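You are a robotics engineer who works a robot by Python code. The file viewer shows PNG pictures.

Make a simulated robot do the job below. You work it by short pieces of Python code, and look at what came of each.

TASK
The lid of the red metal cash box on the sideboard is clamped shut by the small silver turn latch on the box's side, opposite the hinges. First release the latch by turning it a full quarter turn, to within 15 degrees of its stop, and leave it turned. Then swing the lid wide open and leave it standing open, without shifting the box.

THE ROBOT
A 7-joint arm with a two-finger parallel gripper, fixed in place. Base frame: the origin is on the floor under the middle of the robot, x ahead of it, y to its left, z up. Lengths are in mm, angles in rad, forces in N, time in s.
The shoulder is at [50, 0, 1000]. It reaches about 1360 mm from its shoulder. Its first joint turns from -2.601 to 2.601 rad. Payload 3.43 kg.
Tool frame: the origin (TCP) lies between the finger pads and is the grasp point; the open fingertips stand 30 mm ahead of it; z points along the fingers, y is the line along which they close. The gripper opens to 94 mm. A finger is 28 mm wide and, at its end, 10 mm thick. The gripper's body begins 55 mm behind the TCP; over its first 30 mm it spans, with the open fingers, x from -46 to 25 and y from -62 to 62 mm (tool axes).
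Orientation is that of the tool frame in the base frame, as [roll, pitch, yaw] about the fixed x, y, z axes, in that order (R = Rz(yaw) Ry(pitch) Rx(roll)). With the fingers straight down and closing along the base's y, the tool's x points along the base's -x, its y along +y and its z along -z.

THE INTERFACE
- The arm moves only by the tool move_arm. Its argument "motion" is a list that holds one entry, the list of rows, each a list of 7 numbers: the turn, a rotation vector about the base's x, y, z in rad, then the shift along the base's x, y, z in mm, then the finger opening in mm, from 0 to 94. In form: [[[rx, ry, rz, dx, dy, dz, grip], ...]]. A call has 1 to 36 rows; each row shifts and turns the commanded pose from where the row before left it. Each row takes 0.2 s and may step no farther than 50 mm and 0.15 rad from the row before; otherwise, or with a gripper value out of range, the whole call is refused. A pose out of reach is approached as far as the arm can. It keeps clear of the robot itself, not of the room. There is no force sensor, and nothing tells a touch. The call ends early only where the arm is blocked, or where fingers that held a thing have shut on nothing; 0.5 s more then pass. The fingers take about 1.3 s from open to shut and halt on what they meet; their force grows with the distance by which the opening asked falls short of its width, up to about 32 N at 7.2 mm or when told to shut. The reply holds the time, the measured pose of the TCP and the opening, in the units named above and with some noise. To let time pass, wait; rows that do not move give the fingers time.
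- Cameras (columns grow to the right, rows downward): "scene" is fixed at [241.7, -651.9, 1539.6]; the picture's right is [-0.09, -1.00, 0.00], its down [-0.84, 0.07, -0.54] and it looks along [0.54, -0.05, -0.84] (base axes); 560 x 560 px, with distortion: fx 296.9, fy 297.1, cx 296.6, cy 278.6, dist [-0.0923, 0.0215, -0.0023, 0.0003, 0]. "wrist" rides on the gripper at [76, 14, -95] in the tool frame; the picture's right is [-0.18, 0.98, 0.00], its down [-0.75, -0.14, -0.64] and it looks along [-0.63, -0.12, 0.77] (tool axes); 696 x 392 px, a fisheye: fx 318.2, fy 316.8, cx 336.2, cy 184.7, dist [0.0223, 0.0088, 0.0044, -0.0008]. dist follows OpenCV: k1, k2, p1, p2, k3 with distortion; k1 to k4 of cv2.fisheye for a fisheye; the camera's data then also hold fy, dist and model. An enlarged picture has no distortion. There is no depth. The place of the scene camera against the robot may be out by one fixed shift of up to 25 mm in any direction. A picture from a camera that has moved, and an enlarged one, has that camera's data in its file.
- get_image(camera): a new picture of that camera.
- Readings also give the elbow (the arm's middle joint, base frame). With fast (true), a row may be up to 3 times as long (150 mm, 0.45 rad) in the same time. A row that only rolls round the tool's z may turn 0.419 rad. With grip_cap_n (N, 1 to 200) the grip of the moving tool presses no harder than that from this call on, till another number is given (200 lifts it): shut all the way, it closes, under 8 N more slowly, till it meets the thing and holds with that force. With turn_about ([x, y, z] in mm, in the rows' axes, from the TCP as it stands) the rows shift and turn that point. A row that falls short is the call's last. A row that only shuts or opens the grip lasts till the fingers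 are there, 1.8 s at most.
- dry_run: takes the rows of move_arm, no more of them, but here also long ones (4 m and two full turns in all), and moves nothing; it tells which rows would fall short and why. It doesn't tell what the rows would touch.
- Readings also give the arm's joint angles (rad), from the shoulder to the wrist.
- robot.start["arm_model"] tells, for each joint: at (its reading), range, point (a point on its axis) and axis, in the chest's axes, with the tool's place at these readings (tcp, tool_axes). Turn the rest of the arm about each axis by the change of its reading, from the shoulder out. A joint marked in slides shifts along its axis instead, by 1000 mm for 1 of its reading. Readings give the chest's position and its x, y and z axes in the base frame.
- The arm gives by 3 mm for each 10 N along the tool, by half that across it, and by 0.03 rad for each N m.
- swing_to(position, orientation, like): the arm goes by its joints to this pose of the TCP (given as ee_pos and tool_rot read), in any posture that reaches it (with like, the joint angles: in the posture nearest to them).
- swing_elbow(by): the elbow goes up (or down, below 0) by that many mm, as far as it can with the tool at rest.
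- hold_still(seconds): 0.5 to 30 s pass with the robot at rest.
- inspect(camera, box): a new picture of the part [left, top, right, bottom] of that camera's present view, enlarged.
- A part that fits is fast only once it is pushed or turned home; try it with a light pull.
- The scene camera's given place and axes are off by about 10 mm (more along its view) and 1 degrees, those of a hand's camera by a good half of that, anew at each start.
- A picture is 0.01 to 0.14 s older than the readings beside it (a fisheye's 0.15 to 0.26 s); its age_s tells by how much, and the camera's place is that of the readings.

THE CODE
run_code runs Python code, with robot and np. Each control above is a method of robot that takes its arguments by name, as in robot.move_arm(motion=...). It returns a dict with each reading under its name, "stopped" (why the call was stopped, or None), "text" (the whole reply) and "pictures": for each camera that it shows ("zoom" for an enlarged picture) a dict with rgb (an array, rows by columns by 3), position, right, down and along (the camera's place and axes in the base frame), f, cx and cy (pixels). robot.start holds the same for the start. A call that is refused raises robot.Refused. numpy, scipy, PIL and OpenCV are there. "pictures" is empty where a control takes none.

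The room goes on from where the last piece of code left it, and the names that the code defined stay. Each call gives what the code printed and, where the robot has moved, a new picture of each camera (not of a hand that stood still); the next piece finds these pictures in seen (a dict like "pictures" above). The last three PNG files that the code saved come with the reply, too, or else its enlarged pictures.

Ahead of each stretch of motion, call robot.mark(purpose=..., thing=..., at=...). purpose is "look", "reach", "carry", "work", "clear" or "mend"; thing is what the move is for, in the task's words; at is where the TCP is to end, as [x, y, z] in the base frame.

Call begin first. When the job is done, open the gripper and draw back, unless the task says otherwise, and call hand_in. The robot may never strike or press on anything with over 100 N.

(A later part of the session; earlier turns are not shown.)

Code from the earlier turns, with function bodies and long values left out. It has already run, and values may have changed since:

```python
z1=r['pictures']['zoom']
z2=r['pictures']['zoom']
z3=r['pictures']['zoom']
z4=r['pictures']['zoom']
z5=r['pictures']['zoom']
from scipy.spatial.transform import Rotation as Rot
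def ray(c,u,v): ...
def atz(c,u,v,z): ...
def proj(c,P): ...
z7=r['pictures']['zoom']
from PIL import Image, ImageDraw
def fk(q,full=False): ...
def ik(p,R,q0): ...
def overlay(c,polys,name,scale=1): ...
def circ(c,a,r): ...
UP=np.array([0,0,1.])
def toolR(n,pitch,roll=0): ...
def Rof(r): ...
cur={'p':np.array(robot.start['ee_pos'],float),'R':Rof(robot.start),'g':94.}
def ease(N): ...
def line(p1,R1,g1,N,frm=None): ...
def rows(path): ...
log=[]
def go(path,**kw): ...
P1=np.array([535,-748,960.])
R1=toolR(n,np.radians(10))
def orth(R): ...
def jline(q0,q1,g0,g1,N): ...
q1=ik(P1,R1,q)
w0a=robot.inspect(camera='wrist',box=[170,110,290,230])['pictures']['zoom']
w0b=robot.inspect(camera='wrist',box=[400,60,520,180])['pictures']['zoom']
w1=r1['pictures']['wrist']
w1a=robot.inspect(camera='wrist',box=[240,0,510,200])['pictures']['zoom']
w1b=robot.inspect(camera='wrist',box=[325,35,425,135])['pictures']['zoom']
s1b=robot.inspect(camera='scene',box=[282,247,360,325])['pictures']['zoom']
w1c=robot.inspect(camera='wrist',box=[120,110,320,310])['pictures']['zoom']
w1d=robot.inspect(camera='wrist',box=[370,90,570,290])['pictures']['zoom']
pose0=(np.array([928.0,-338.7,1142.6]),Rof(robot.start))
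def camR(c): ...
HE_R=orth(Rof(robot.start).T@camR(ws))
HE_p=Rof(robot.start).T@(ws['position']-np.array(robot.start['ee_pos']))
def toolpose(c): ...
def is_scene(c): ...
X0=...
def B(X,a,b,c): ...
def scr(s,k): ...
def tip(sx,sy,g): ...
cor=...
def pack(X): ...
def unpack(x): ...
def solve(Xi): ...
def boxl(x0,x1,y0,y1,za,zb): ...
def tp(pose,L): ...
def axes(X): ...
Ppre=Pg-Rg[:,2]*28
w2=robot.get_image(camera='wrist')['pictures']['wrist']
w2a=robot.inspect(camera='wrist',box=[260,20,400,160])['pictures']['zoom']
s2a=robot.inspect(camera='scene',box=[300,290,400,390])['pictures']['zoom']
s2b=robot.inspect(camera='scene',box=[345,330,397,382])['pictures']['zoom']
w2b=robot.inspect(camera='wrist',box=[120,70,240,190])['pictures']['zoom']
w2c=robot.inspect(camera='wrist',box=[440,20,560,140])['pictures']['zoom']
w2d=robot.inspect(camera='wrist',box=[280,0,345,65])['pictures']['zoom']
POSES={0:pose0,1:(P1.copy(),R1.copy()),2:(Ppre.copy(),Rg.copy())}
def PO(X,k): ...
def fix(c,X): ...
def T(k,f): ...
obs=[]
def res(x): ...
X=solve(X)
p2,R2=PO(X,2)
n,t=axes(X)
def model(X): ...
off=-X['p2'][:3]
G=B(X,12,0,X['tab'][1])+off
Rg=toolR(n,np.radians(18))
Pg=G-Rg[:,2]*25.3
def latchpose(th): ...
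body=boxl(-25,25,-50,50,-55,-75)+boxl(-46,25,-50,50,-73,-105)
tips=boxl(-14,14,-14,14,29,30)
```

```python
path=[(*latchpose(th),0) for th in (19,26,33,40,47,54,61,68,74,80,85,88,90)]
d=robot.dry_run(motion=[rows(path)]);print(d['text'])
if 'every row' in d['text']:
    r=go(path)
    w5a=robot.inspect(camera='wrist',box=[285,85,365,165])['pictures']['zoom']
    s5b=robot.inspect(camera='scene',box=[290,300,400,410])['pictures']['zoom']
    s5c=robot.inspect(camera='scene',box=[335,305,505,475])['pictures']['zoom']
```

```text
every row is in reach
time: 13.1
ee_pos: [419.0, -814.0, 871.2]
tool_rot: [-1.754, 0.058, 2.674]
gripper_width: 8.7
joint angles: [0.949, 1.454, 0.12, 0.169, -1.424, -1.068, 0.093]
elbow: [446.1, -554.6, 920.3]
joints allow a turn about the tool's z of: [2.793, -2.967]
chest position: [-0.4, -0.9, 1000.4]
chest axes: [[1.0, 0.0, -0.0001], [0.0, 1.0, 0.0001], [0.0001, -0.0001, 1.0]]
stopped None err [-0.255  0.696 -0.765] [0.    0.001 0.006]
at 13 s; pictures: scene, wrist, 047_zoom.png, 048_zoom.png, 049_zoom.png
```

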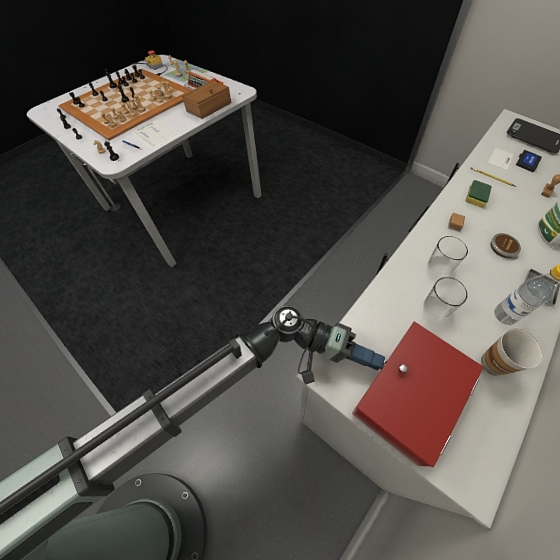

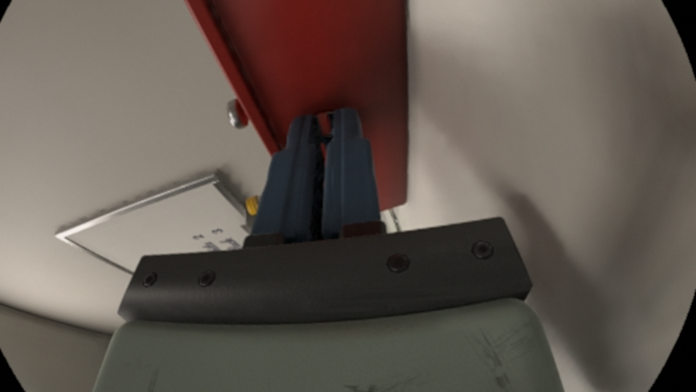

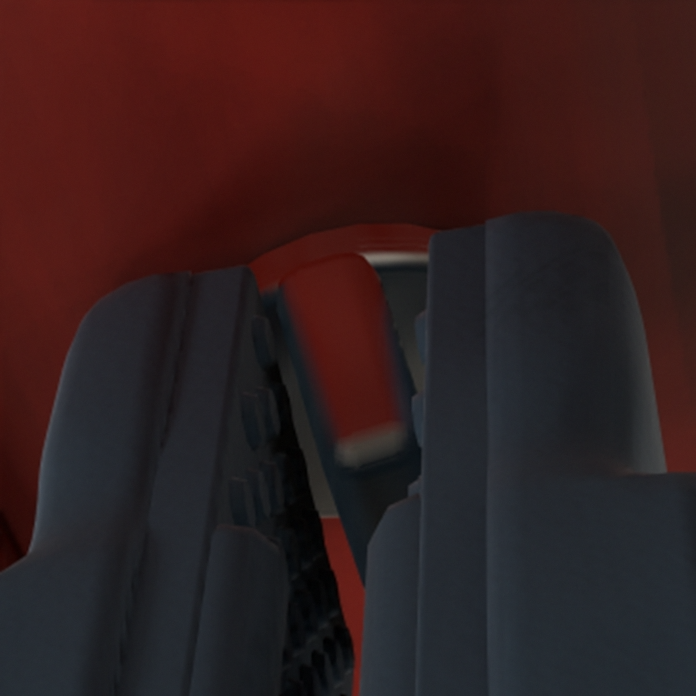

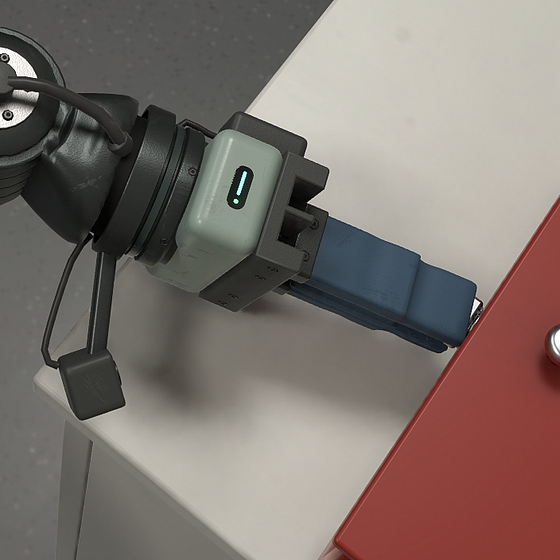

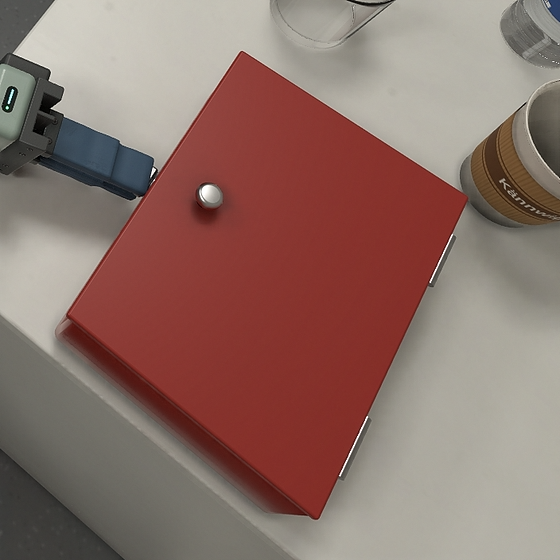

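```python
POSES[5]=(cur['p'].copy(),cur['R'].copy())
w5=robot.get_image(camera='wrist')['pictures']['wrist']
w5b=robot.inspect(camera='wrist',box=[200,20,440,240])['pictures']['zoom']
for c in(w5,w5a,w5b): c['pose']=5
def loc(P): d=P-X['F'];return np.array([d@n,d@t,d[2]])
def atn(c,u,v,a):
    o,d=ray(c,u,v);return o+d*(a-(o-X['F'])@n)/(d@n)
H=X['H'][0];ZT=X['F'][2]
print('table back corner',loc(atz(fix(z3,X),419,489,H)),loc(atz(fix(z3,X),559,85,H)))
print('skirting',loc(atz(fix(z3,X),205,399,0)),loc(atz(fix(z3,X),124,559,0)),loc(atz(fix(w1d,X),545,442,0)),loc(atz(fix(w1d,X),695,425,0)))
for dz in(-10,-5,0):print('hinge',dz,[loc(atz(fix(z1,X),u,v,ZT+dz)) for u,v in[(451.5,234),(430,286),(367.5,417),(341,479)]])
print('board',[loc(atn(fix(w5,X),u,v,-310)) for u,v in[(219,171),(57,235)]])
print('cup rim',[loc(atz(fix(z3,X),u,v,H+110)) for u,v in[(418,140),(440,172),(465,182),(505,150),(460,106)]])
def tabm(th):
    R=Rot.from_rotvec(-n*np.radians(th));c=cor['disc'](X)
    return [c+R.apply(a*n+b*t+z*UP) for a,b,z in boxl(0,16,-2.5,2.5,-12,12)]
overlay(fix(w5a,X),[(tabm(90),'yellow'),(tabm(80),'cyan')],'ov1.png')
overlay(fix(w5b,X),model(X)[2:]+[([cor['bL'](X),cor['bR'](X)],'yellow')],'ov2.png')
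sh=robot.inspect(camera='scene',box=[425,365,495,475])['pictures']['zoom']
Image.fromarray(sh['rgb']).resize((1120,1120),Image.LANCZOS).save('ov3.png')
```

```text
table back corner [-331.672  127.101  -74.935] [-343.984 -452.874  -74.935]
skirting [-319.43   123.641 -897.86 ] [-323.775  465.754 -897.86 ] [-323.323  609.635 -897.86 ] [-326.718  781.297 -897.86 ]
hinge -10 [array([-175.218,  -93.755,  -10.   ]), array([-176.314,  -51.639,  -10.   ]), array([-174.815,   47.456,  -10.   ]), array([-175.604,   88.572,  -10.   ])]
hinge -5 [array([-173.558,  -90.919,   -5.   ]), array([-174.646,  -49.138,   -5.   ]), array([-173.158,   49.167,   -5.   ]), array([-173.942,   89.955,   -5.   ])]
hinge 0 [array([-171.899,  -88.083,    0.   ]), array([-172.978,  -46.638,    0.   ]), array([-171.502,   50.878,    0.   ]), array([-172.279,   91.338,    0.   ])]
board [array([-310.   , -350.985,  203.861]), array([-310.   , -360.499,  742.469])]
cup rim [array([-172.328, -159.085,   35.065]), array([-203.763, -137.086,   35.065]), array([-228.785, -143.174,   35.065]), array([-253.786, -209.92 ,   35.065]), array([-197.607, -233.706,   35.065])]
at 13 s; pictures: ov1.png, ov2.png, ov3.png
```

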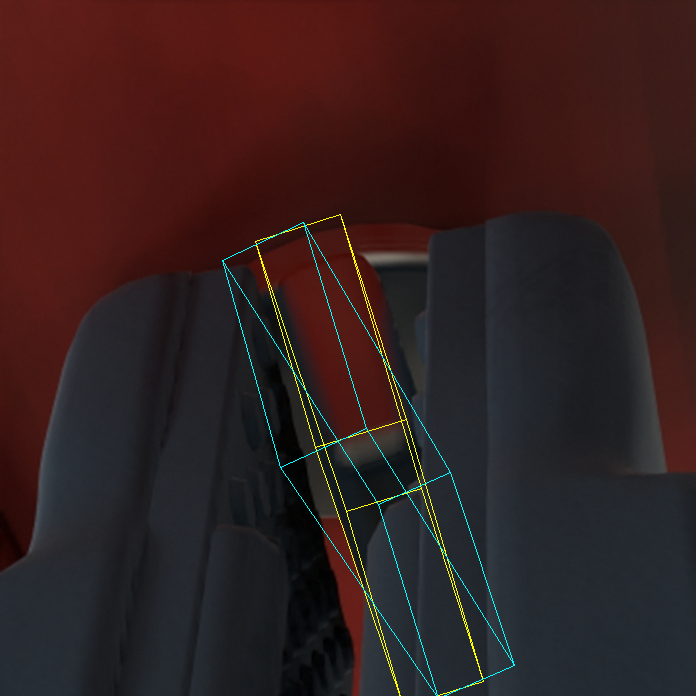

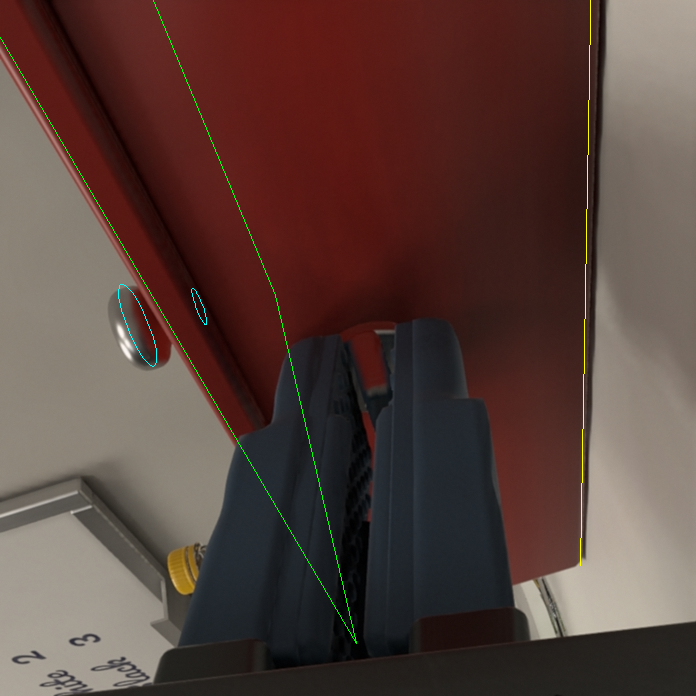

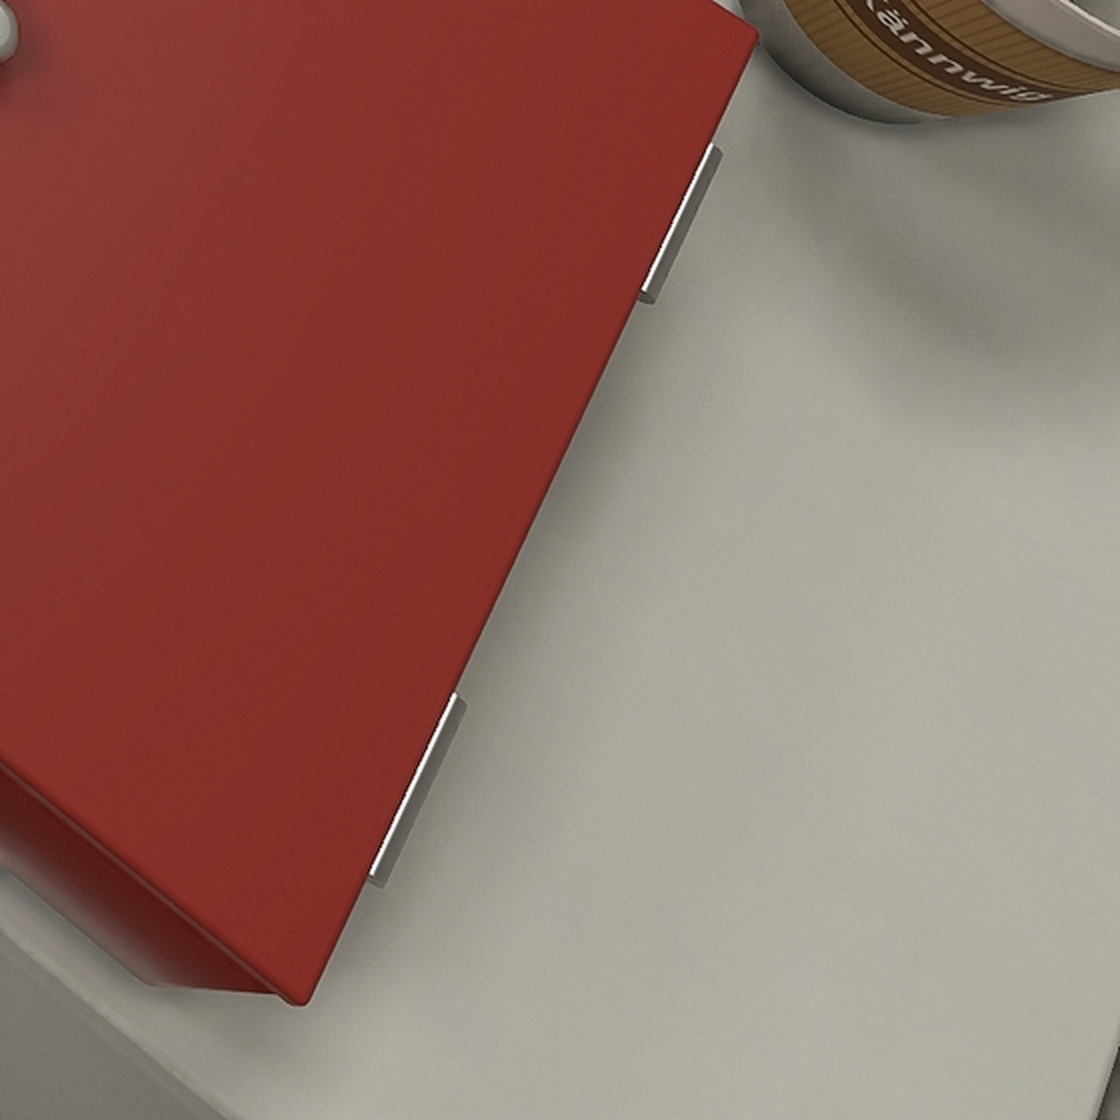

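```python
from scipy.interpolate import PchipInterpolator as Pch
from scipy.spatial.transform import Slerp
KN=np.array([-30.8,14.5]);HG=np.array([-173.5,-4.3]);KT=np.array([5.5,0,22.5])
def knobpose(lid,pitch,shift=np.zeros(3)):
    h=B(X,HG[0],0,HG[1]);k=B(X,KN[0],0,KN[1])
    k=h+Rot.from_rotvec(-t*np.radians(lid)).apply(k-h)+shift
    R=toolR(n,np.radians(pitch),np.pi);return k-R@KT,R
Pk,Rk=knobpose(0,20);Pkp=Pk-Rk[:,2]*28
p0,R0=cur['p'],cur['R']
ks=[0,3,8,12,15]
way=np.array([p0,p0+n*21+UP*4,B(X,52,3,15),Pk-Rk[:,2]*50+UP*1,Pkp])
sp=Pch(ks,way);sl=Slerp([0,1],Rot.from_matrix([R0,Rk]));sr=Pch([0,2,4,8,13,15],[0,0,0.06,0.42,0.93,1])
path=[(p0,R0,22)]+[(sp(k),sl(float(np.clip(sr(k),0,1))).as_matrix(),22 if k<8 else min(38,22+4*(k-7))) for k in range(1,16)]
camb=boxl(58,102,-6,36,-80,-125)
q=log[-1]['joint angles']
for p,R,g in path:
    q=ik(p,R,q);tl=np.array([loc(x) for x in tp((p,R),boxl(-14,14,-g/2-10,g/2+10,29,30))])
    print(loc(p),g,'body %.0f cam %.0f'%(tp((p,R),body)[:,2].min()-H,tp((p,R),camb)[:,2].min()-H),'tips a %.1f z %.1f'%(tl[:,0].min(),tl[:,2].min()),q[4:])
rw=np.array(rows(path));print(np.linalg.norm(rw[:,:3],axis=1))
print(robot.dry_run(motion=[rows(path)])['text'])
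pitchf=Pch([0,30,60,85,100],[20,48,72,88,96])
arc=[(*knobpose(l,float(pitchf(l))),18) for l in range(0,101,10)]
for p,R,g in arc:
    q=ik(p,R,q);print(loc(p),'wrist',loc(p-200*R[:,2]),q)
print(robot.dry_run(motion=[rows(path+arc)])['text'])
```

```text
[ 35.587   7.351 -25.896] 22 body 9 cam 22 tips a -0.7 z -52.8 [-1.425 -1.072  0.094]
[ 45.462   7.496 -25.333] 22 body 9 cam 23 tips a 9.2 z -52.2 [-1.424 -1.085  0.095]
[ 53.358   7.424 -23.882] 22 body 11 cam 24 tips a 17.1 z -50.8 [-1.423 -1.095  0.095]
[ 56.587   7.351 -21.896] 22 body 12 cam 23 tips a 20.3 z -49.1 [-1.423 -1.107  0.125]
[ 56.33    7.104 -17.892] 22 body 14 cam 21 tips a 20.0 z -45.7 [-1.424 -1.125  0.185]
[ 55.634   6.437 -10.971] 22 body 20 cam 19 tips a 19.3 z -39.6 [-1.423 -1.152  0.276]
[54.608  5.457 -2.363] 22 body 27 cam 16 tips a 18.6 z -31.9 [-1.417 -1.192  0.408]
[53.36   4.275  6.704] 22 body 37 cam 14 tips a 18.1 z -23.5 [-1.406 -1.236  0.556]
[52.  3. 15.] 26 body 47 cam 14 tips a 17.3 z -16.9 [-1.389 -1.277  0.699]
[49.611  1.916 23.979] 30 body 60 cam 17 tips a 13.8 z -8.6 [-1.366 -1.316  0.846]
[45.63   1.145 33.982] 34 body 76 cam 25 tips a 9.2 z 1.8 [-1.335 -1.355  1.007]
[40.695  0.551 42.111] 38 body 92 cam 34 tips a 4.6 z 11.6 [-1.299 -1.386  1.166]
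[35.447 -0.    45.465] 38 body 103 cam 42 tips a 0.3 z 17.7 [-1.266 -1.406  1.305]
[29.573 -0.327 44.882] 38 body 109 cam 45 tips a -4.6 z 19.2 [-1.242 -1.414  1.403]
[22.566 -0.271 42.405] 38 body 110 cam 46 tips a -10.9 z 18.1 [-1.226 -1.413  1.465]
[14.773 -0.    36.94 ] 38 body 107 cam 43 tips a -18.2 z 13.5 [-1.216 -1.407  1.507]
[0.    0.    0.    0.031 0.066 0.101 0.148 0.17  0.166 0.173 0.193 0.189
 0.162 0.112 0.07  0.044]
every row is in reach
[-11.538   0.     27.364] wrist [176.4     0.     95.768] [ 0.989  1.563  0.181  0.181 -1.216 -1.375  1.507]
[-19.438   0.     54.945] wrist [154.134   0.    154.307] [ 1.014  1.631  0.184  0.184 -1.029 -1.401  1.402]
[-31.854   0.     80.639] wrist [123.28    0.    206.866] [ 1.048  1.69   0.19   0.19  -0.855 -1.443  1.309]
[-48.35    0.    103.732] wrist [ 85.476   0.    252.361] [ 1.089  1.739  0.199  0.199 -0.694 -1.496  1.23 ]
[-68.429   0.    123.622] wrist [ 42.028   0.    290.354] [ 1.136  1.777  0.209  0.209 -0.545 -1.555  1.165]
[-91.47    0.    139.778] wrist [ -5.502   0.    320.359] [ 1.184  1.805  0.221  0.221 -0.407 -1.616  1.112]
[-116.709    0.     151.78 ] wrist [-54.906   0.    341.991] [ 1.233  1.821  0.234  0.234 -0.284 -1.676  1.07 ]
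[-143.384    0.     159.364] wrist [-104.529    0.     355.553] [ 1.279  1.829  0.246  0.246 -0.174 -1.732  1.038]
[-170.775    0.     162.387] wrist [-153.536   -0.     361.643] [ 1.323  1.829  0.259  0.259 -0.076 -1.783  1.013]
[-198.117    0.     160.82 ] wrist [-200.942    0.     360.8  ] [ 1.363  1.822  0.271  0.271  0.012 -1.829  0.993]
[-224.616    0.     154.769] wrist [-245.521    0.     353.674] [ 1.4    1.809  0.282  0.282  0.089 -1.869  0.978]
every row is in reach
at 13 s; pictures: scene, wrist
```

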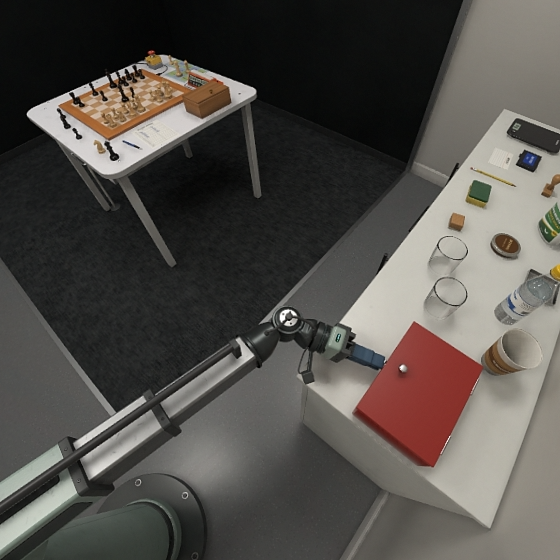

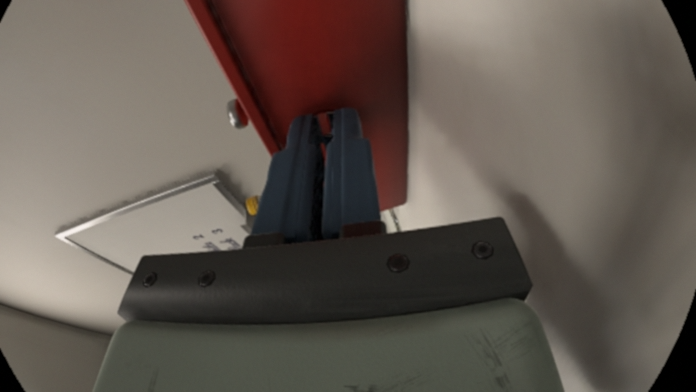

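```python
ks=[0,3,8,13,18]
way=np.array([p0,p0+n*28+UP*4,B(X,60,3,20),Pk-Rk[:,2]*58,Pkp])
sp=Pch(ks,way);sr=Pch([0,3,5,10,16,18],[0,0,0.07,0.46,0.92,1])
path=[(p0,R0,22)]+[(sp(k),sl(float(np.clip(sr(k),0,1))).as_matrix(),22 if k<8 else min(38,22+4*(k-7))) for k in range(1,19)]
mc=[]
for p,R,g in path:
    tl=np.array([loc(x) for x in tp((p,R),boxl(-14,14,-g/2-10,g/2+10,29,30))])
    mc.append([tp((p,R),body)[:,2].min()-H,tp((p,R),camb)[:,2].min()-H,tl[:,0].min(),tl[:,2].min()])
mc=np.array(mc);print(mc.round(0).T)
rw=np.array(rows(path));mx=np.linalg.norm(rw[:,:3],axis=1).max();print(mx)
assert mx<0.15 and mc[:,1].min()>18 and mc[:,0].min()>8
robot.mark(purpose='clear',thing='silver turn latch',at=path[3][0].tolist())
r=go(path[:4])
robot.mark(purpose='reach',thing='knob of the cash box lid',at=Pk.tolist())
r=go(path[4:])
POSES[6]=(cur['p'].copy(),cur['R'].copy())
w6a=robot.inspect(camera='wrist',box=[250,30,400,180])['pictures']['zoom'];w6a['pose']=6
s6b=robot.inspect(camera='scene',box=[355,335,425,405])['pictures']['zoom']
s6c=robot.inspect(camera='scene',box=[335,305,505,475])['pictures']['zoom']
```

```text
[[  9.   9.  11.  13.  16.  23.  32.  41.  50.  58.  68.  77.  86.  93.
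   99. 104. 108. 109. 107.]
 [ 22.  23.  24.  26.  27.  29.  31.  31.  30.  29.  31.  33.  36.  38.
   40.  43.  45.  45.  43.]
 [ -1.  12.  23.  27.  27.  27.  26.  25.  24.  22.  19.  15.  10.   6.
    3.  -2.  -7. -12. -18.]
 [-53. -52. -51. -49. -44. -37. -27. -18. -12.  -6.  -0.   6.  12.  15.
   17.  19.  19.  17.  14.]]
0.14340680718296994
time: 15.6
ee_pos: [437.3, -795.9, 874.9]
tool_rot: [-1.754, 0.058, 2.674]
gripper_width: 21.4
joint angles: [0.916, 1.457, 0.119, 0.166, -1.422, -1.101, 0.094]
elbow: [465.1, -538.1, 922.1]
joints allow a turn about the tool's z of: [2.793, -2.967]
chest position: [-0.5, -0.8, 1000.4]
chest axes: [[1.0, 0.0, 0.0], [0.0, 1.0, 0.0], [0.0, 0.0, 1.0]]
stopped None err [-1.701 -1.055 -1.065] [0.    0.001 0.006]
time: 19.2
ee_pos: [409.3, -835.8, 935.0]
tool_rot: [3.131, 1.22, 0.778]
gripper_width: 37.8
joint angles: [0.96, 1.574, 0.155, 0.201, -1.213, -1.403, 1.508]
elbow: [484.0, -617.8, 1001.6]
joints allow a turn about the tool's z of: [1.396, -4.363]
chest position: [-0.5, -0.8, 1000.4]
chest axes: [[1.0, 0.0, 0.0], [0.0, 1.0, 0.0], [0.0, 0.0, 1.0]]
stopped None err [-0.489 -1.163  0.199] [-0.001 -0.004 -0.   ]
at 19 s; pictures: scene, wrist, 059_zoom.png, 060_zoom.png, 061_zoom.png
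```

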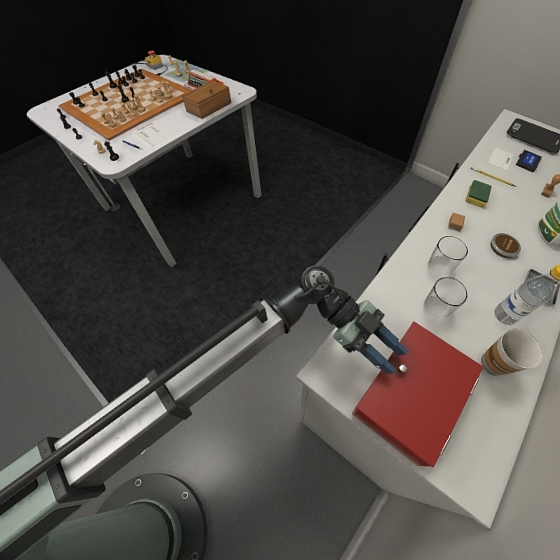

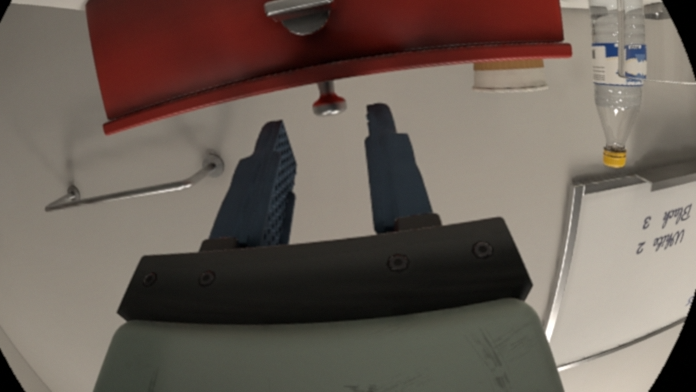

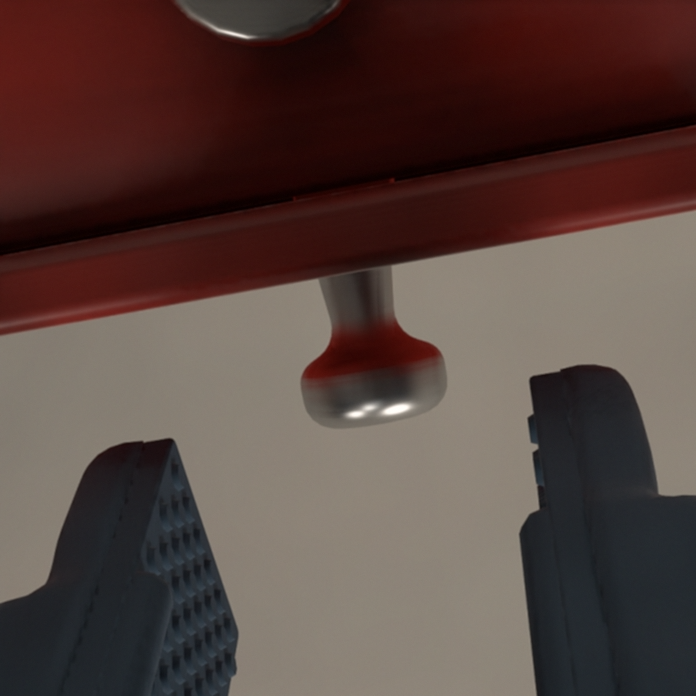

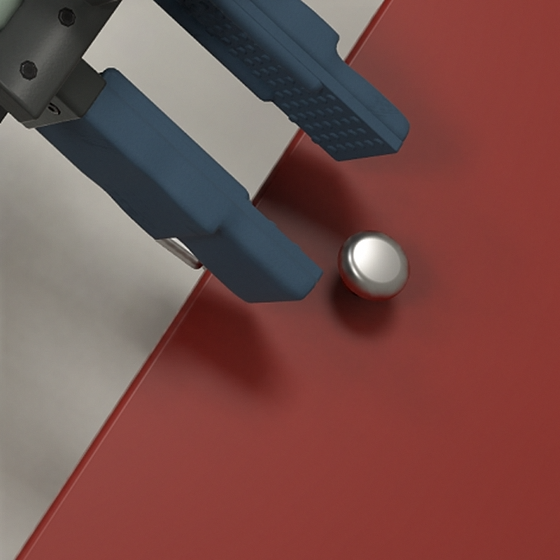

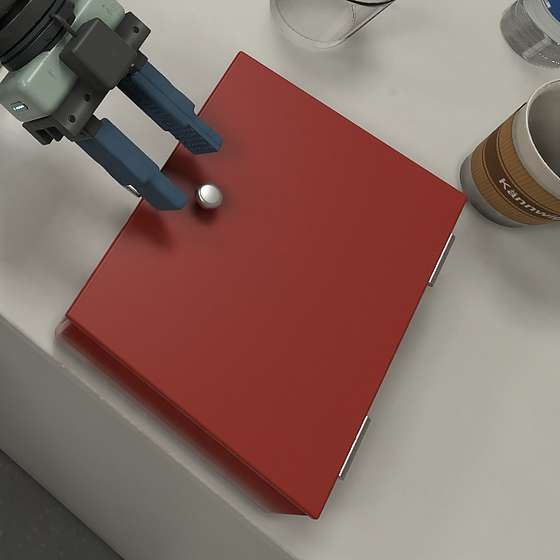

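```python
w6=robot.get_image(camera='wrist')['pictures']['wrist'];w6['pose']=6
w6b=robot.inspect(camera='wrist',box=[250,0,350,100])['pictures']['zoom'];w6b['pose']=6
w6c=robot.inspect(camera='wrist',box=[30,100,240,260])['pictures']['zoom'];w6c['pose']=6
c=fix(w6,X)
print('rail mounts',[loc(atn(c,u,v,-335)) for u,v in[(213,165),(73,192)]])
for a in(-290,-275,-260):print('rail ends',[loc(atn(c,u,v,a)) for u,v in[(188,184),(47,208)]])
print('board',[loc(atn(c,u,v,-325)) for u,v in[(577,183)]],loc(atn(fix(w5,X),219,171,-325)))
def tri(*A):
    M=np.zeros((3,3));b=np.zeros(3);R=[ray(*a) for a in A]
    for o,d in R: Q=np.eye(3)-np.outer(d,d);M+=Q;b+=Q@o
    P=np.linalg.solve(M,b);return P,[float(np.linalg.norm(np.cross(P-o,d))) for o,d in R]
P,e=tri((fix(w6a,X),374,380),(fix(s6b,X),374,266));print('knob',loc(P),e,cur['R'].T@(P-cur['p']))
pol=[(tp(POSES[6],[[14,s*19.9,0],[14,s*19.9,30],[-14,s*19.9,30],[-14,s*19.9,0]]),'yellow') for s in(-1,1)]
overlay(fix(s6b,X),pol+model(X)[2:],'ov1.png',2)
overlay(fix(w6b,X),[(tabm(90),'yellow')]+model(X)[2:],'ov2.png')
Image.fromarray(w6c['rgb']).save('ov3.png')
```

```text
rail mounts [array([-335.   ,  243.849,  100.388]), array([-335.   ,  629.271,   97.04 ])]
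rail ends [array([-290.   ,  273.766,  113.704]), array([-290.   ,  690.476,  110.004])]
rail ends [array([-275.   ,  263.472,  109.633]), array([-275.   ,  665.547,  106.063])]
rail ends [array([-260.   ,  253.177,  105.562]), array([-260.   ,  640.618,  102.122])]
board [array([-325.   , -378.687,  220.931])] [-325.    -367.564  212.246]
knob [-31.62   -1.361  13.45 ] [0.5792768550664541, 0.5792768550666151] [ 6.206  1.361 51.629]
at 19 s; pictures: ov1.png, ov2.png, ov3.png
```

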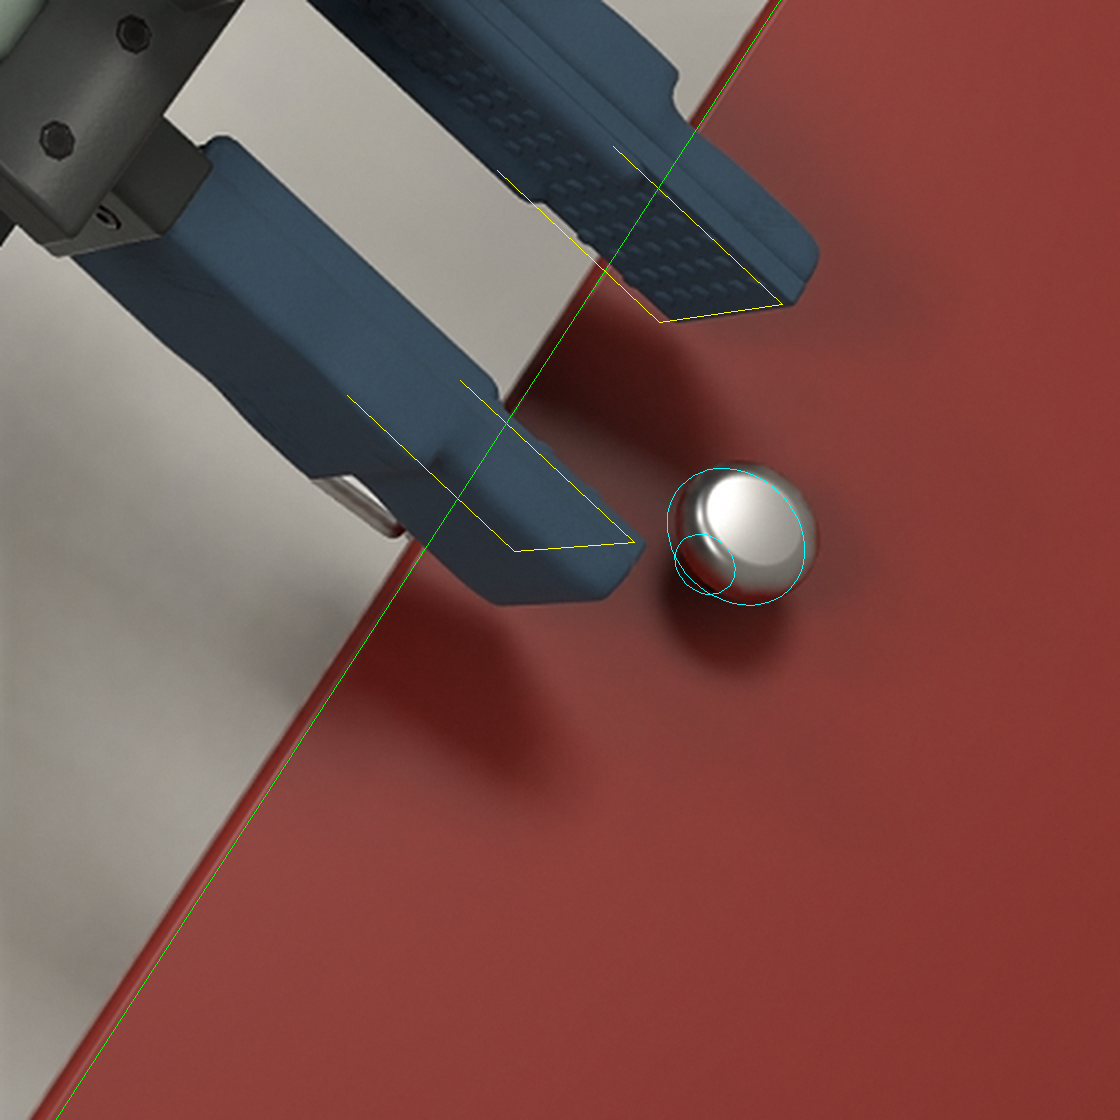

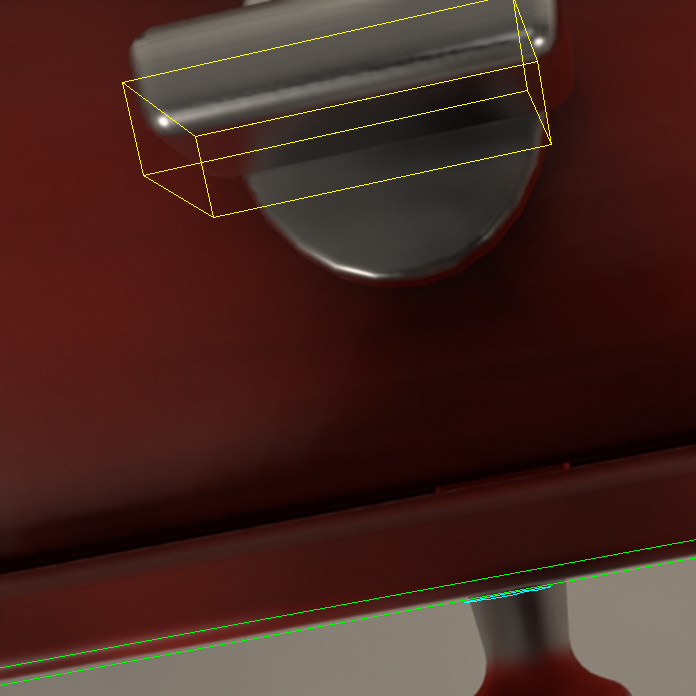

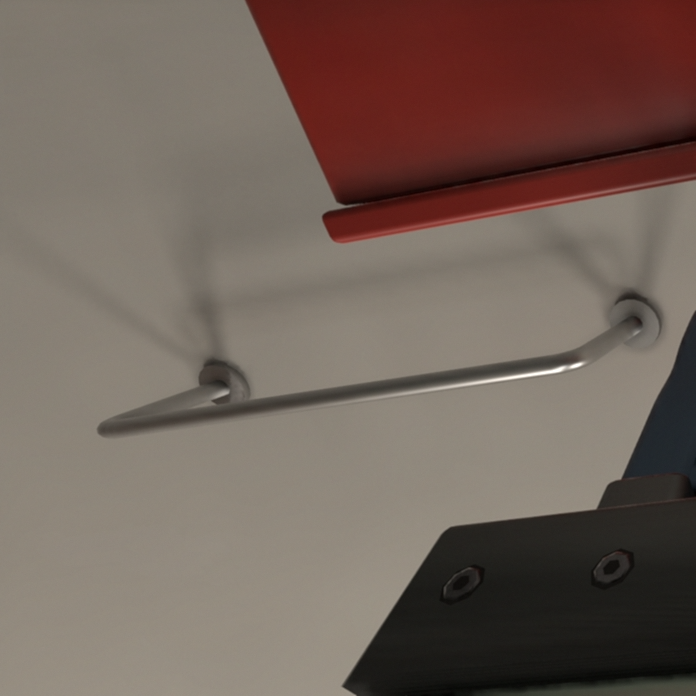

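```python
SH=-1.0*UP-0.5*t-0.3*n
Pk,Rk=knobpose(0,20,SH)
robot.mark(purpose='reach',thing='knob of the cash box lid',at=Pk.tolist())
r=go(line(Pk,Rk,38,4)+[(Pk,Rk,0)],grip_cap_n=16)
w7a=robot.inspect(camera='wrist',box=[270,70,390,190])['pictures']['zoom']
if 14<r['gripper_width']<21:
    robot.mark(purpose='work',thing='lid of the red cash box',at=knobpose(98,95,SH)[0].tolist())
    r=go([(*knobpose(l,float(pitchf(l)),SH),0) for l in(1.5,4,7)])
    w8a=robot.inspect(camera='wrist',box=[270,70,390,190])['pictures']['zoom']
s8c=robot.inspect(camera='scene',box=[335,305,505,475])['pictures']['zoom']
```

```text
time: 21.6
ee_pos: [392.0, -854.2, 922.7]
tool_rot: [3.132, 1.219, 0.772]
gripper_width: 17.6
joint angles: [0.99, 1.562, 0.159, 0.204, -1.215, -1.377, 1.513]
elbow: [469.7, -637.6, 992.0]
joints allow a turn about the tool's z of: [1.396, -4.363]
chest position: [-0.5, -0.8, 1000.4]
chest axes: [[1.0, 0.0, 0.0], [0.0, 1.0, 0.0], [0.0, 0.0, 1.0]]
stopped None err [ 0.623 -0.343 -1.524] [-0.    -0.004 -0.007]
time: 22.7
ee_pos: [386.5, -857.1, 942.4]
tool_rot: [3.137, 1.098, 0.78]
gripper_width: 17.4
joint angles: [1.005, 1.611, 0.161, 0.206, -1.082, -1.393, 1.435]
elbow: [459.3, -646.0, 1030.4]
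joints allow a turn about the tool's z of: [1.571, -4.363]
chest position: [-0.5, -0.9, 1000.4]
chest axes: [[1.0, 0.0, 0.0], [0.0, 1.0, 0.0001], [0.0, -0.0001, 1.0]]
stopped None err [-1.323  0.33  -1.295] [ 0.001 -0.004 -0.004]
at 23 s; pictures: scene, wrist, 067_zoom.png, 069_zoom.png, 070_zoom.png
```

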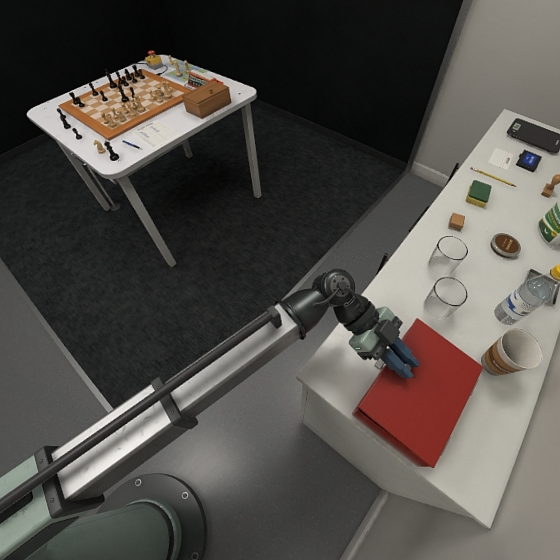

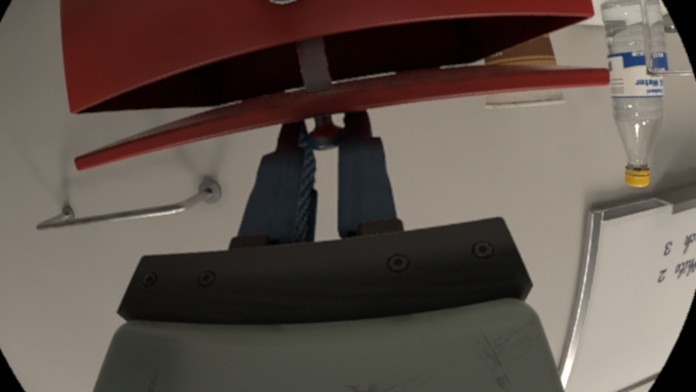

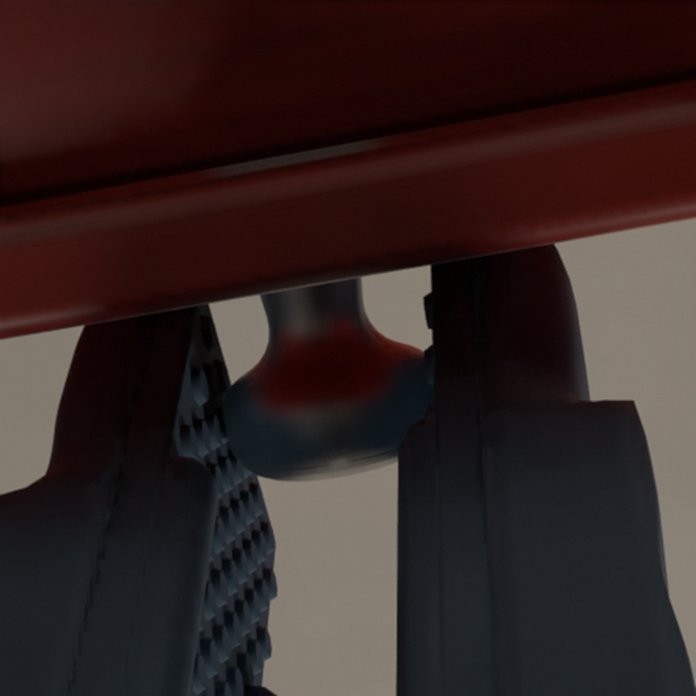

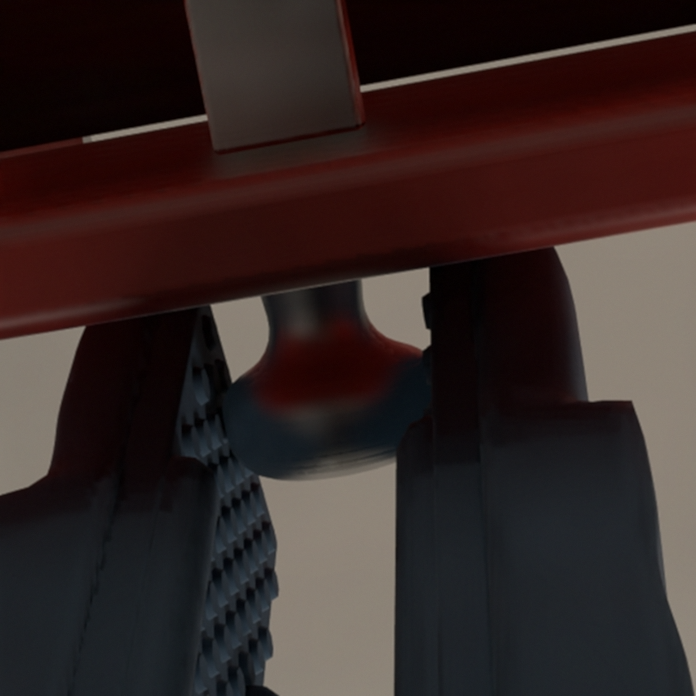

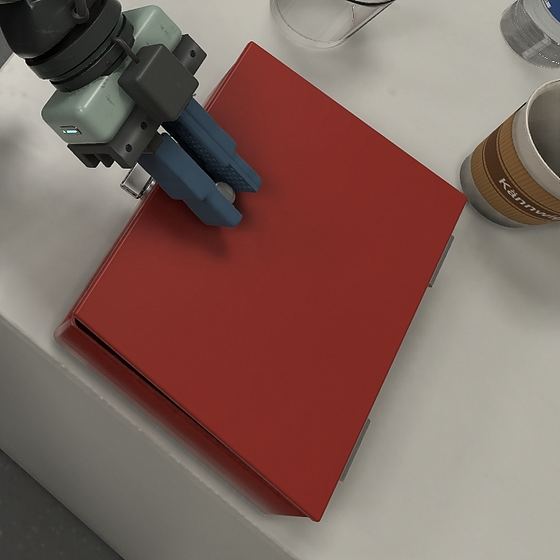

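```python
r=go([(*knobpose(l,float(pitchf(l)),SH),0) for l in(10,15,21,27,33,39,44,47)])
POSES[9]=(cur['p'].copy(),cur['R'].copy())
w9a=robot.inspect(camera='wrist',box=[270,70,390,190])['pictures']['zoom']
s9c=robot.inspect(camera='scene',box=[335,305,505,475])['pictures']['zoom']
s9d=robot.inspect(camera='scene',box=[350,385,450,485])['pictures']['zoom']
def lidm(l,HG=HG):
    h=B(X,HG[0],0,HG[1]);return h+Rot.from_rotvec(-t*np.radians(l)).apply(np.array([cor[k](X) for k in('FL','FR','BR','BL','FL')])-h)
bodym=[B(X,*v) for v in boxl(-1.5,-168.7,-117.7,117.7,-6,H-ZT)]
overlay(fix(s9c,X),[(lidm(47),'lime'),(bodym,'yellow')],'ov1.png',2)
Image.fromarray(s9d['rgb']).resize((1120,1120),Image.LANCZOS).save('ov2.png');Image.fromarray(w9a['rgb']).save('ov3.png')
```

```text
time: 24.8
ee_pos: [339.9, -906.3, 1031.8]
tool_rot: [-3.14, 0.487, 0.788]
gripper_width: 17.7
joint angles: [1.169, 1.796, 0.195, 0.239, -0.45, -1.597, 1.127]
elbow: [367.3, -752.6, 1187.0]
joints allow a turn about the tool's z of: [1.745, -4.014]
chest position: [-0.5, -0.9, 1000.4]
chest axes: [[1.0, 0.0, 0.0], [0.0, 1.0, 0.0001], [0.0, -0.0001, 1.0]]
stopped None err [-0.17  -0.862 -0.412] [-0.     0.002 -0.001]
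at 25 s; pictures: scene, wrist, ov1.png, ov2.png, ov3.png
```

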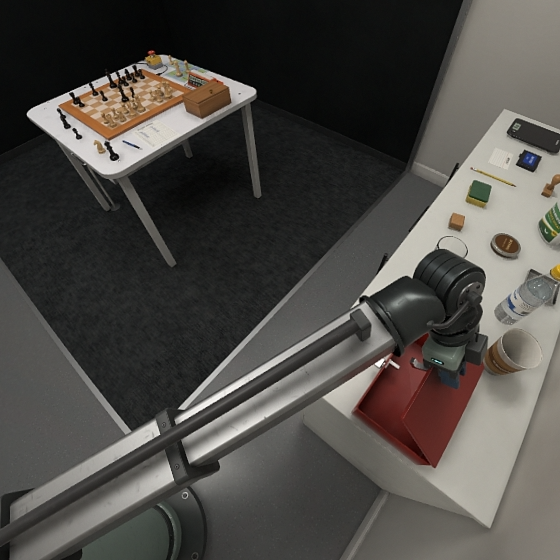

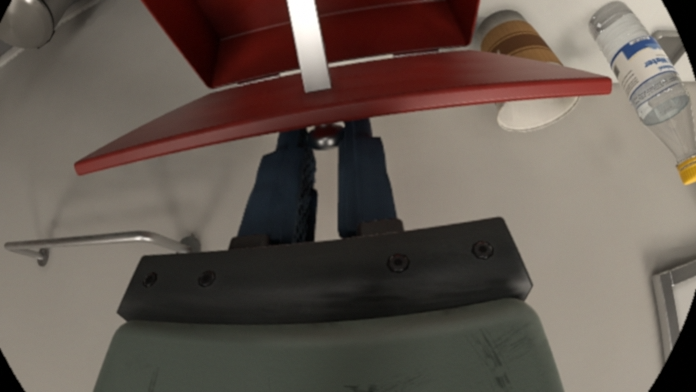

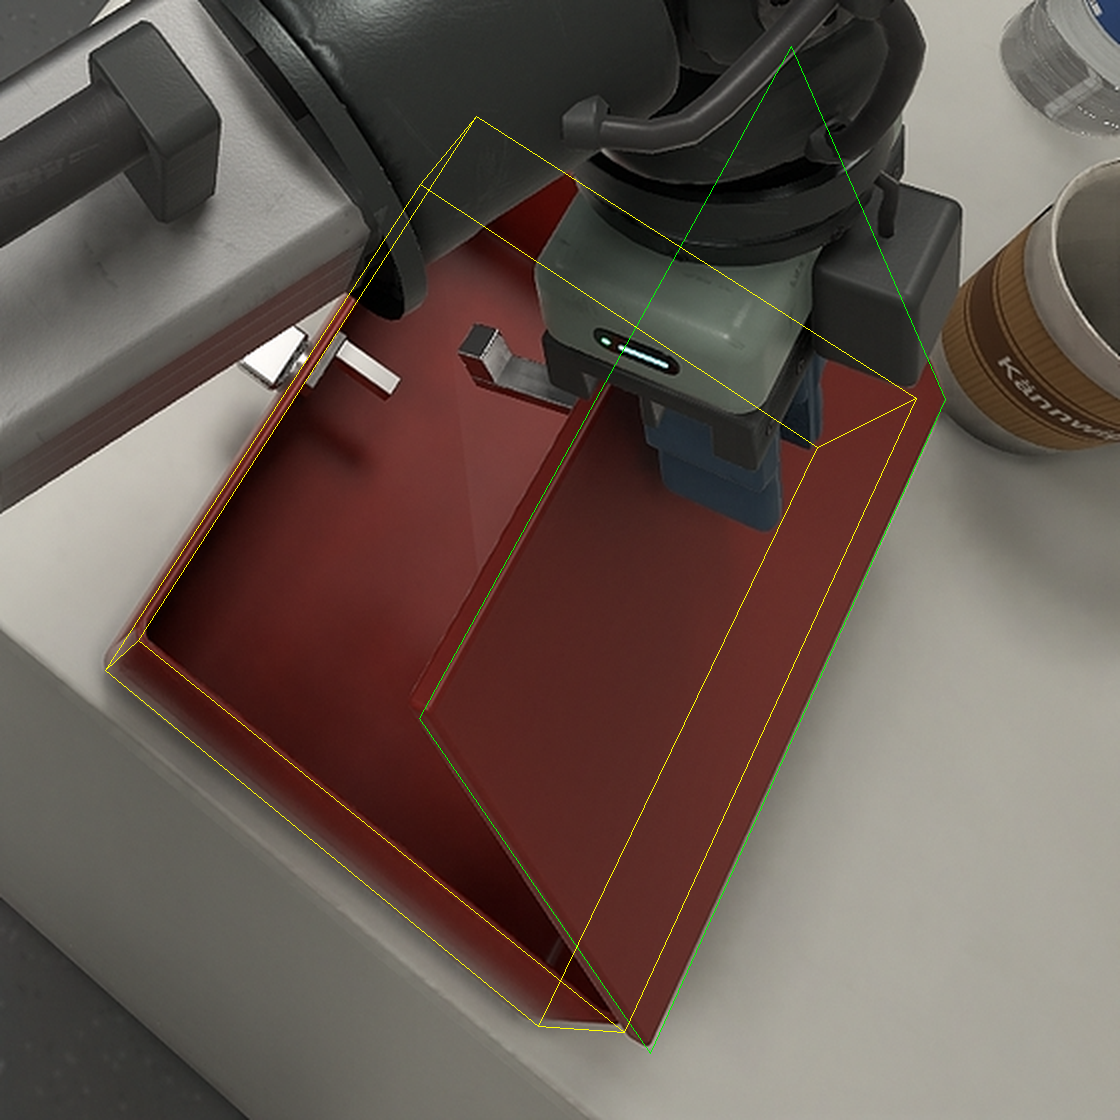

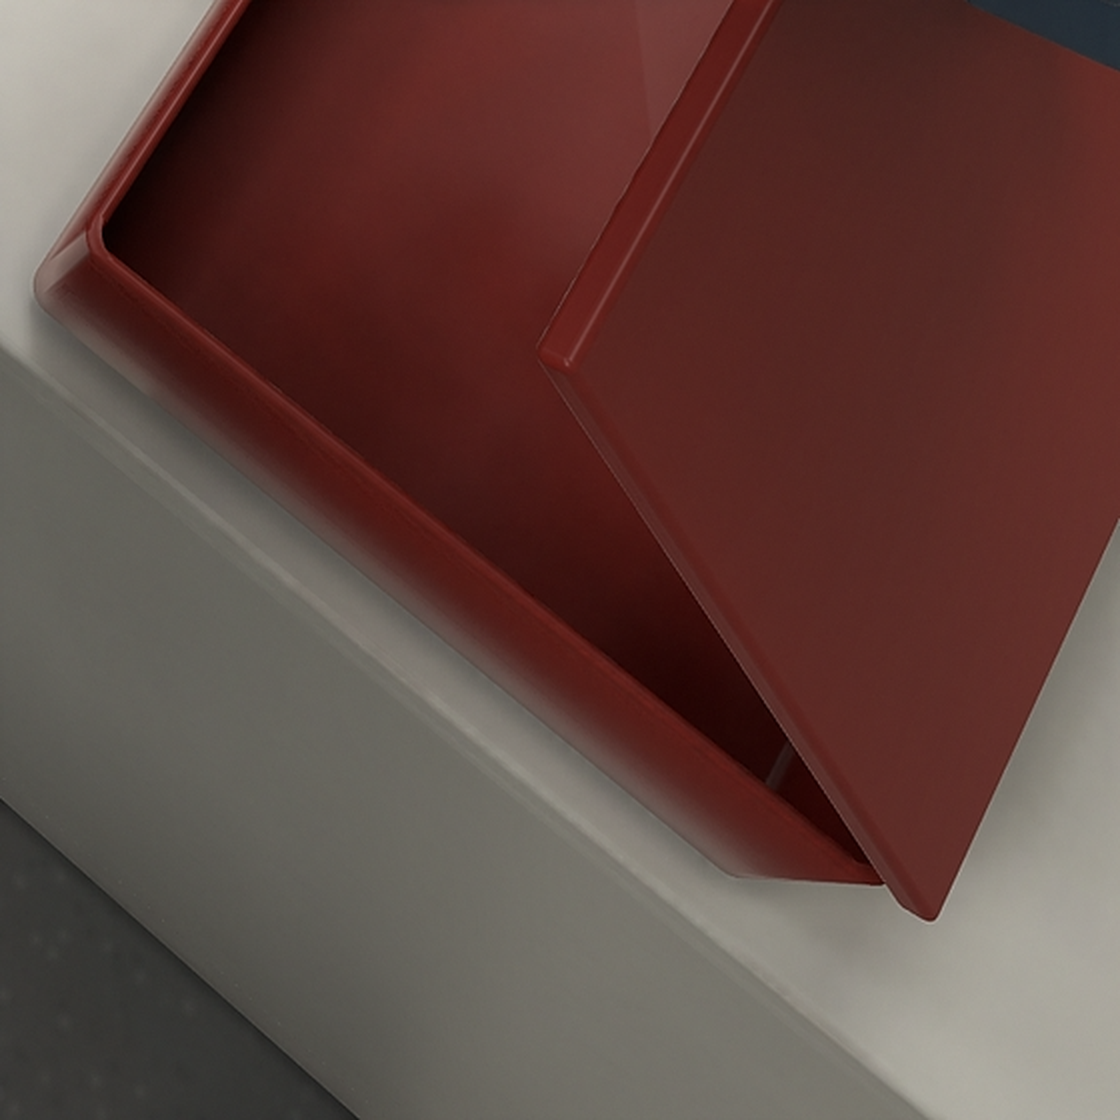

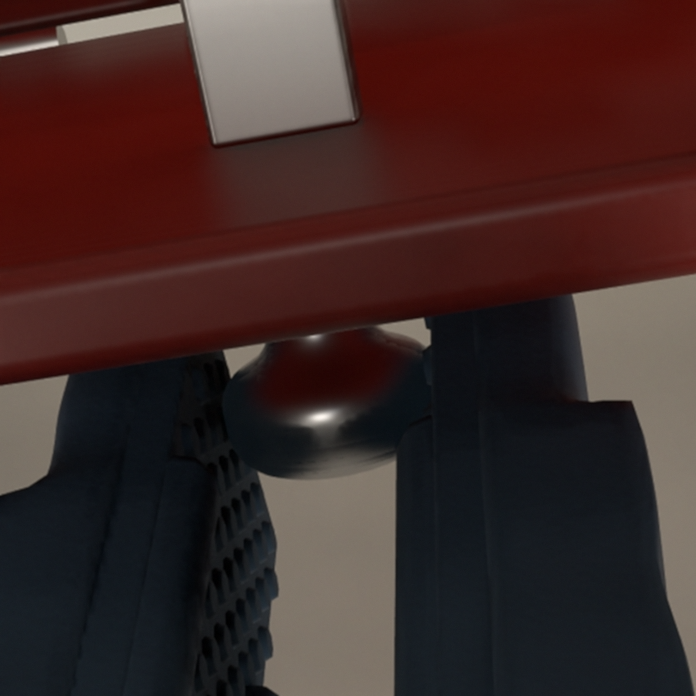

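```python
robot.mark(purpose='work',thing='lid of the red cash box',at=knobpose(97,float(pitchf(97)),SH)[0].tolist())
r=go([(*knobpose(l,float(pitchf(l)),SH),0) for l in(50,55,61,67,73,79,85,90,94,97)])
POSES[10]=(cur['p'].copy(),cur['R'].copy())
w10=robot.get_image(camera='wrist')['pictures']['wrist'];w10['pose']=10
s10c=robot.inspect(camera='scene',box=[335,305,560,530])['pictures']['zoom']
def dense(P,k=12):
    P=np.array(P);return np.concatenate([np.linspace(P[i],P[i+1],k) for i in range(len(P)-1)])
overlay(fix(s10c,X),[(lidm(97),'lime'),(bodym,'yellow')],'ov1.png',2)
overlay(fix(w10,X),[(dense(lidm(97)),'lime'),(dense(bodym),'yellow'),(dense([B(X,-332,127,H-ZT),B(X,-344,-452,H-ZT)],30),'cyan')],'ov2.png',2)
```

```text
time: 27.3
ee_pos: [247.2, -1000.4, 1051.9]
tool_rot: [-3.136, -0.075, 0.79]
gripper_width: 17.7
joint angles: [1.388, 1.81, 0.258, 0.3, 0.061, -1.857, 0.979]
elbow: [219.2, -917.0, 1227.9]
joints allow a turn about the tool's z of: [1.92, -3.84]
chest position: [-0.5, -0.9, 1000.4]
chest axes: [[1.0, 0.0, 0.0], [0.0, 1.0, 0.0002], [0.0, -0.0002, 1.0]]
stopped None err [ 0.576 -1.015 -2.005] [0.001 0.006 0.002]
at 27 s; pictures: scene, wrist, ov1.png, ov2.png
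```

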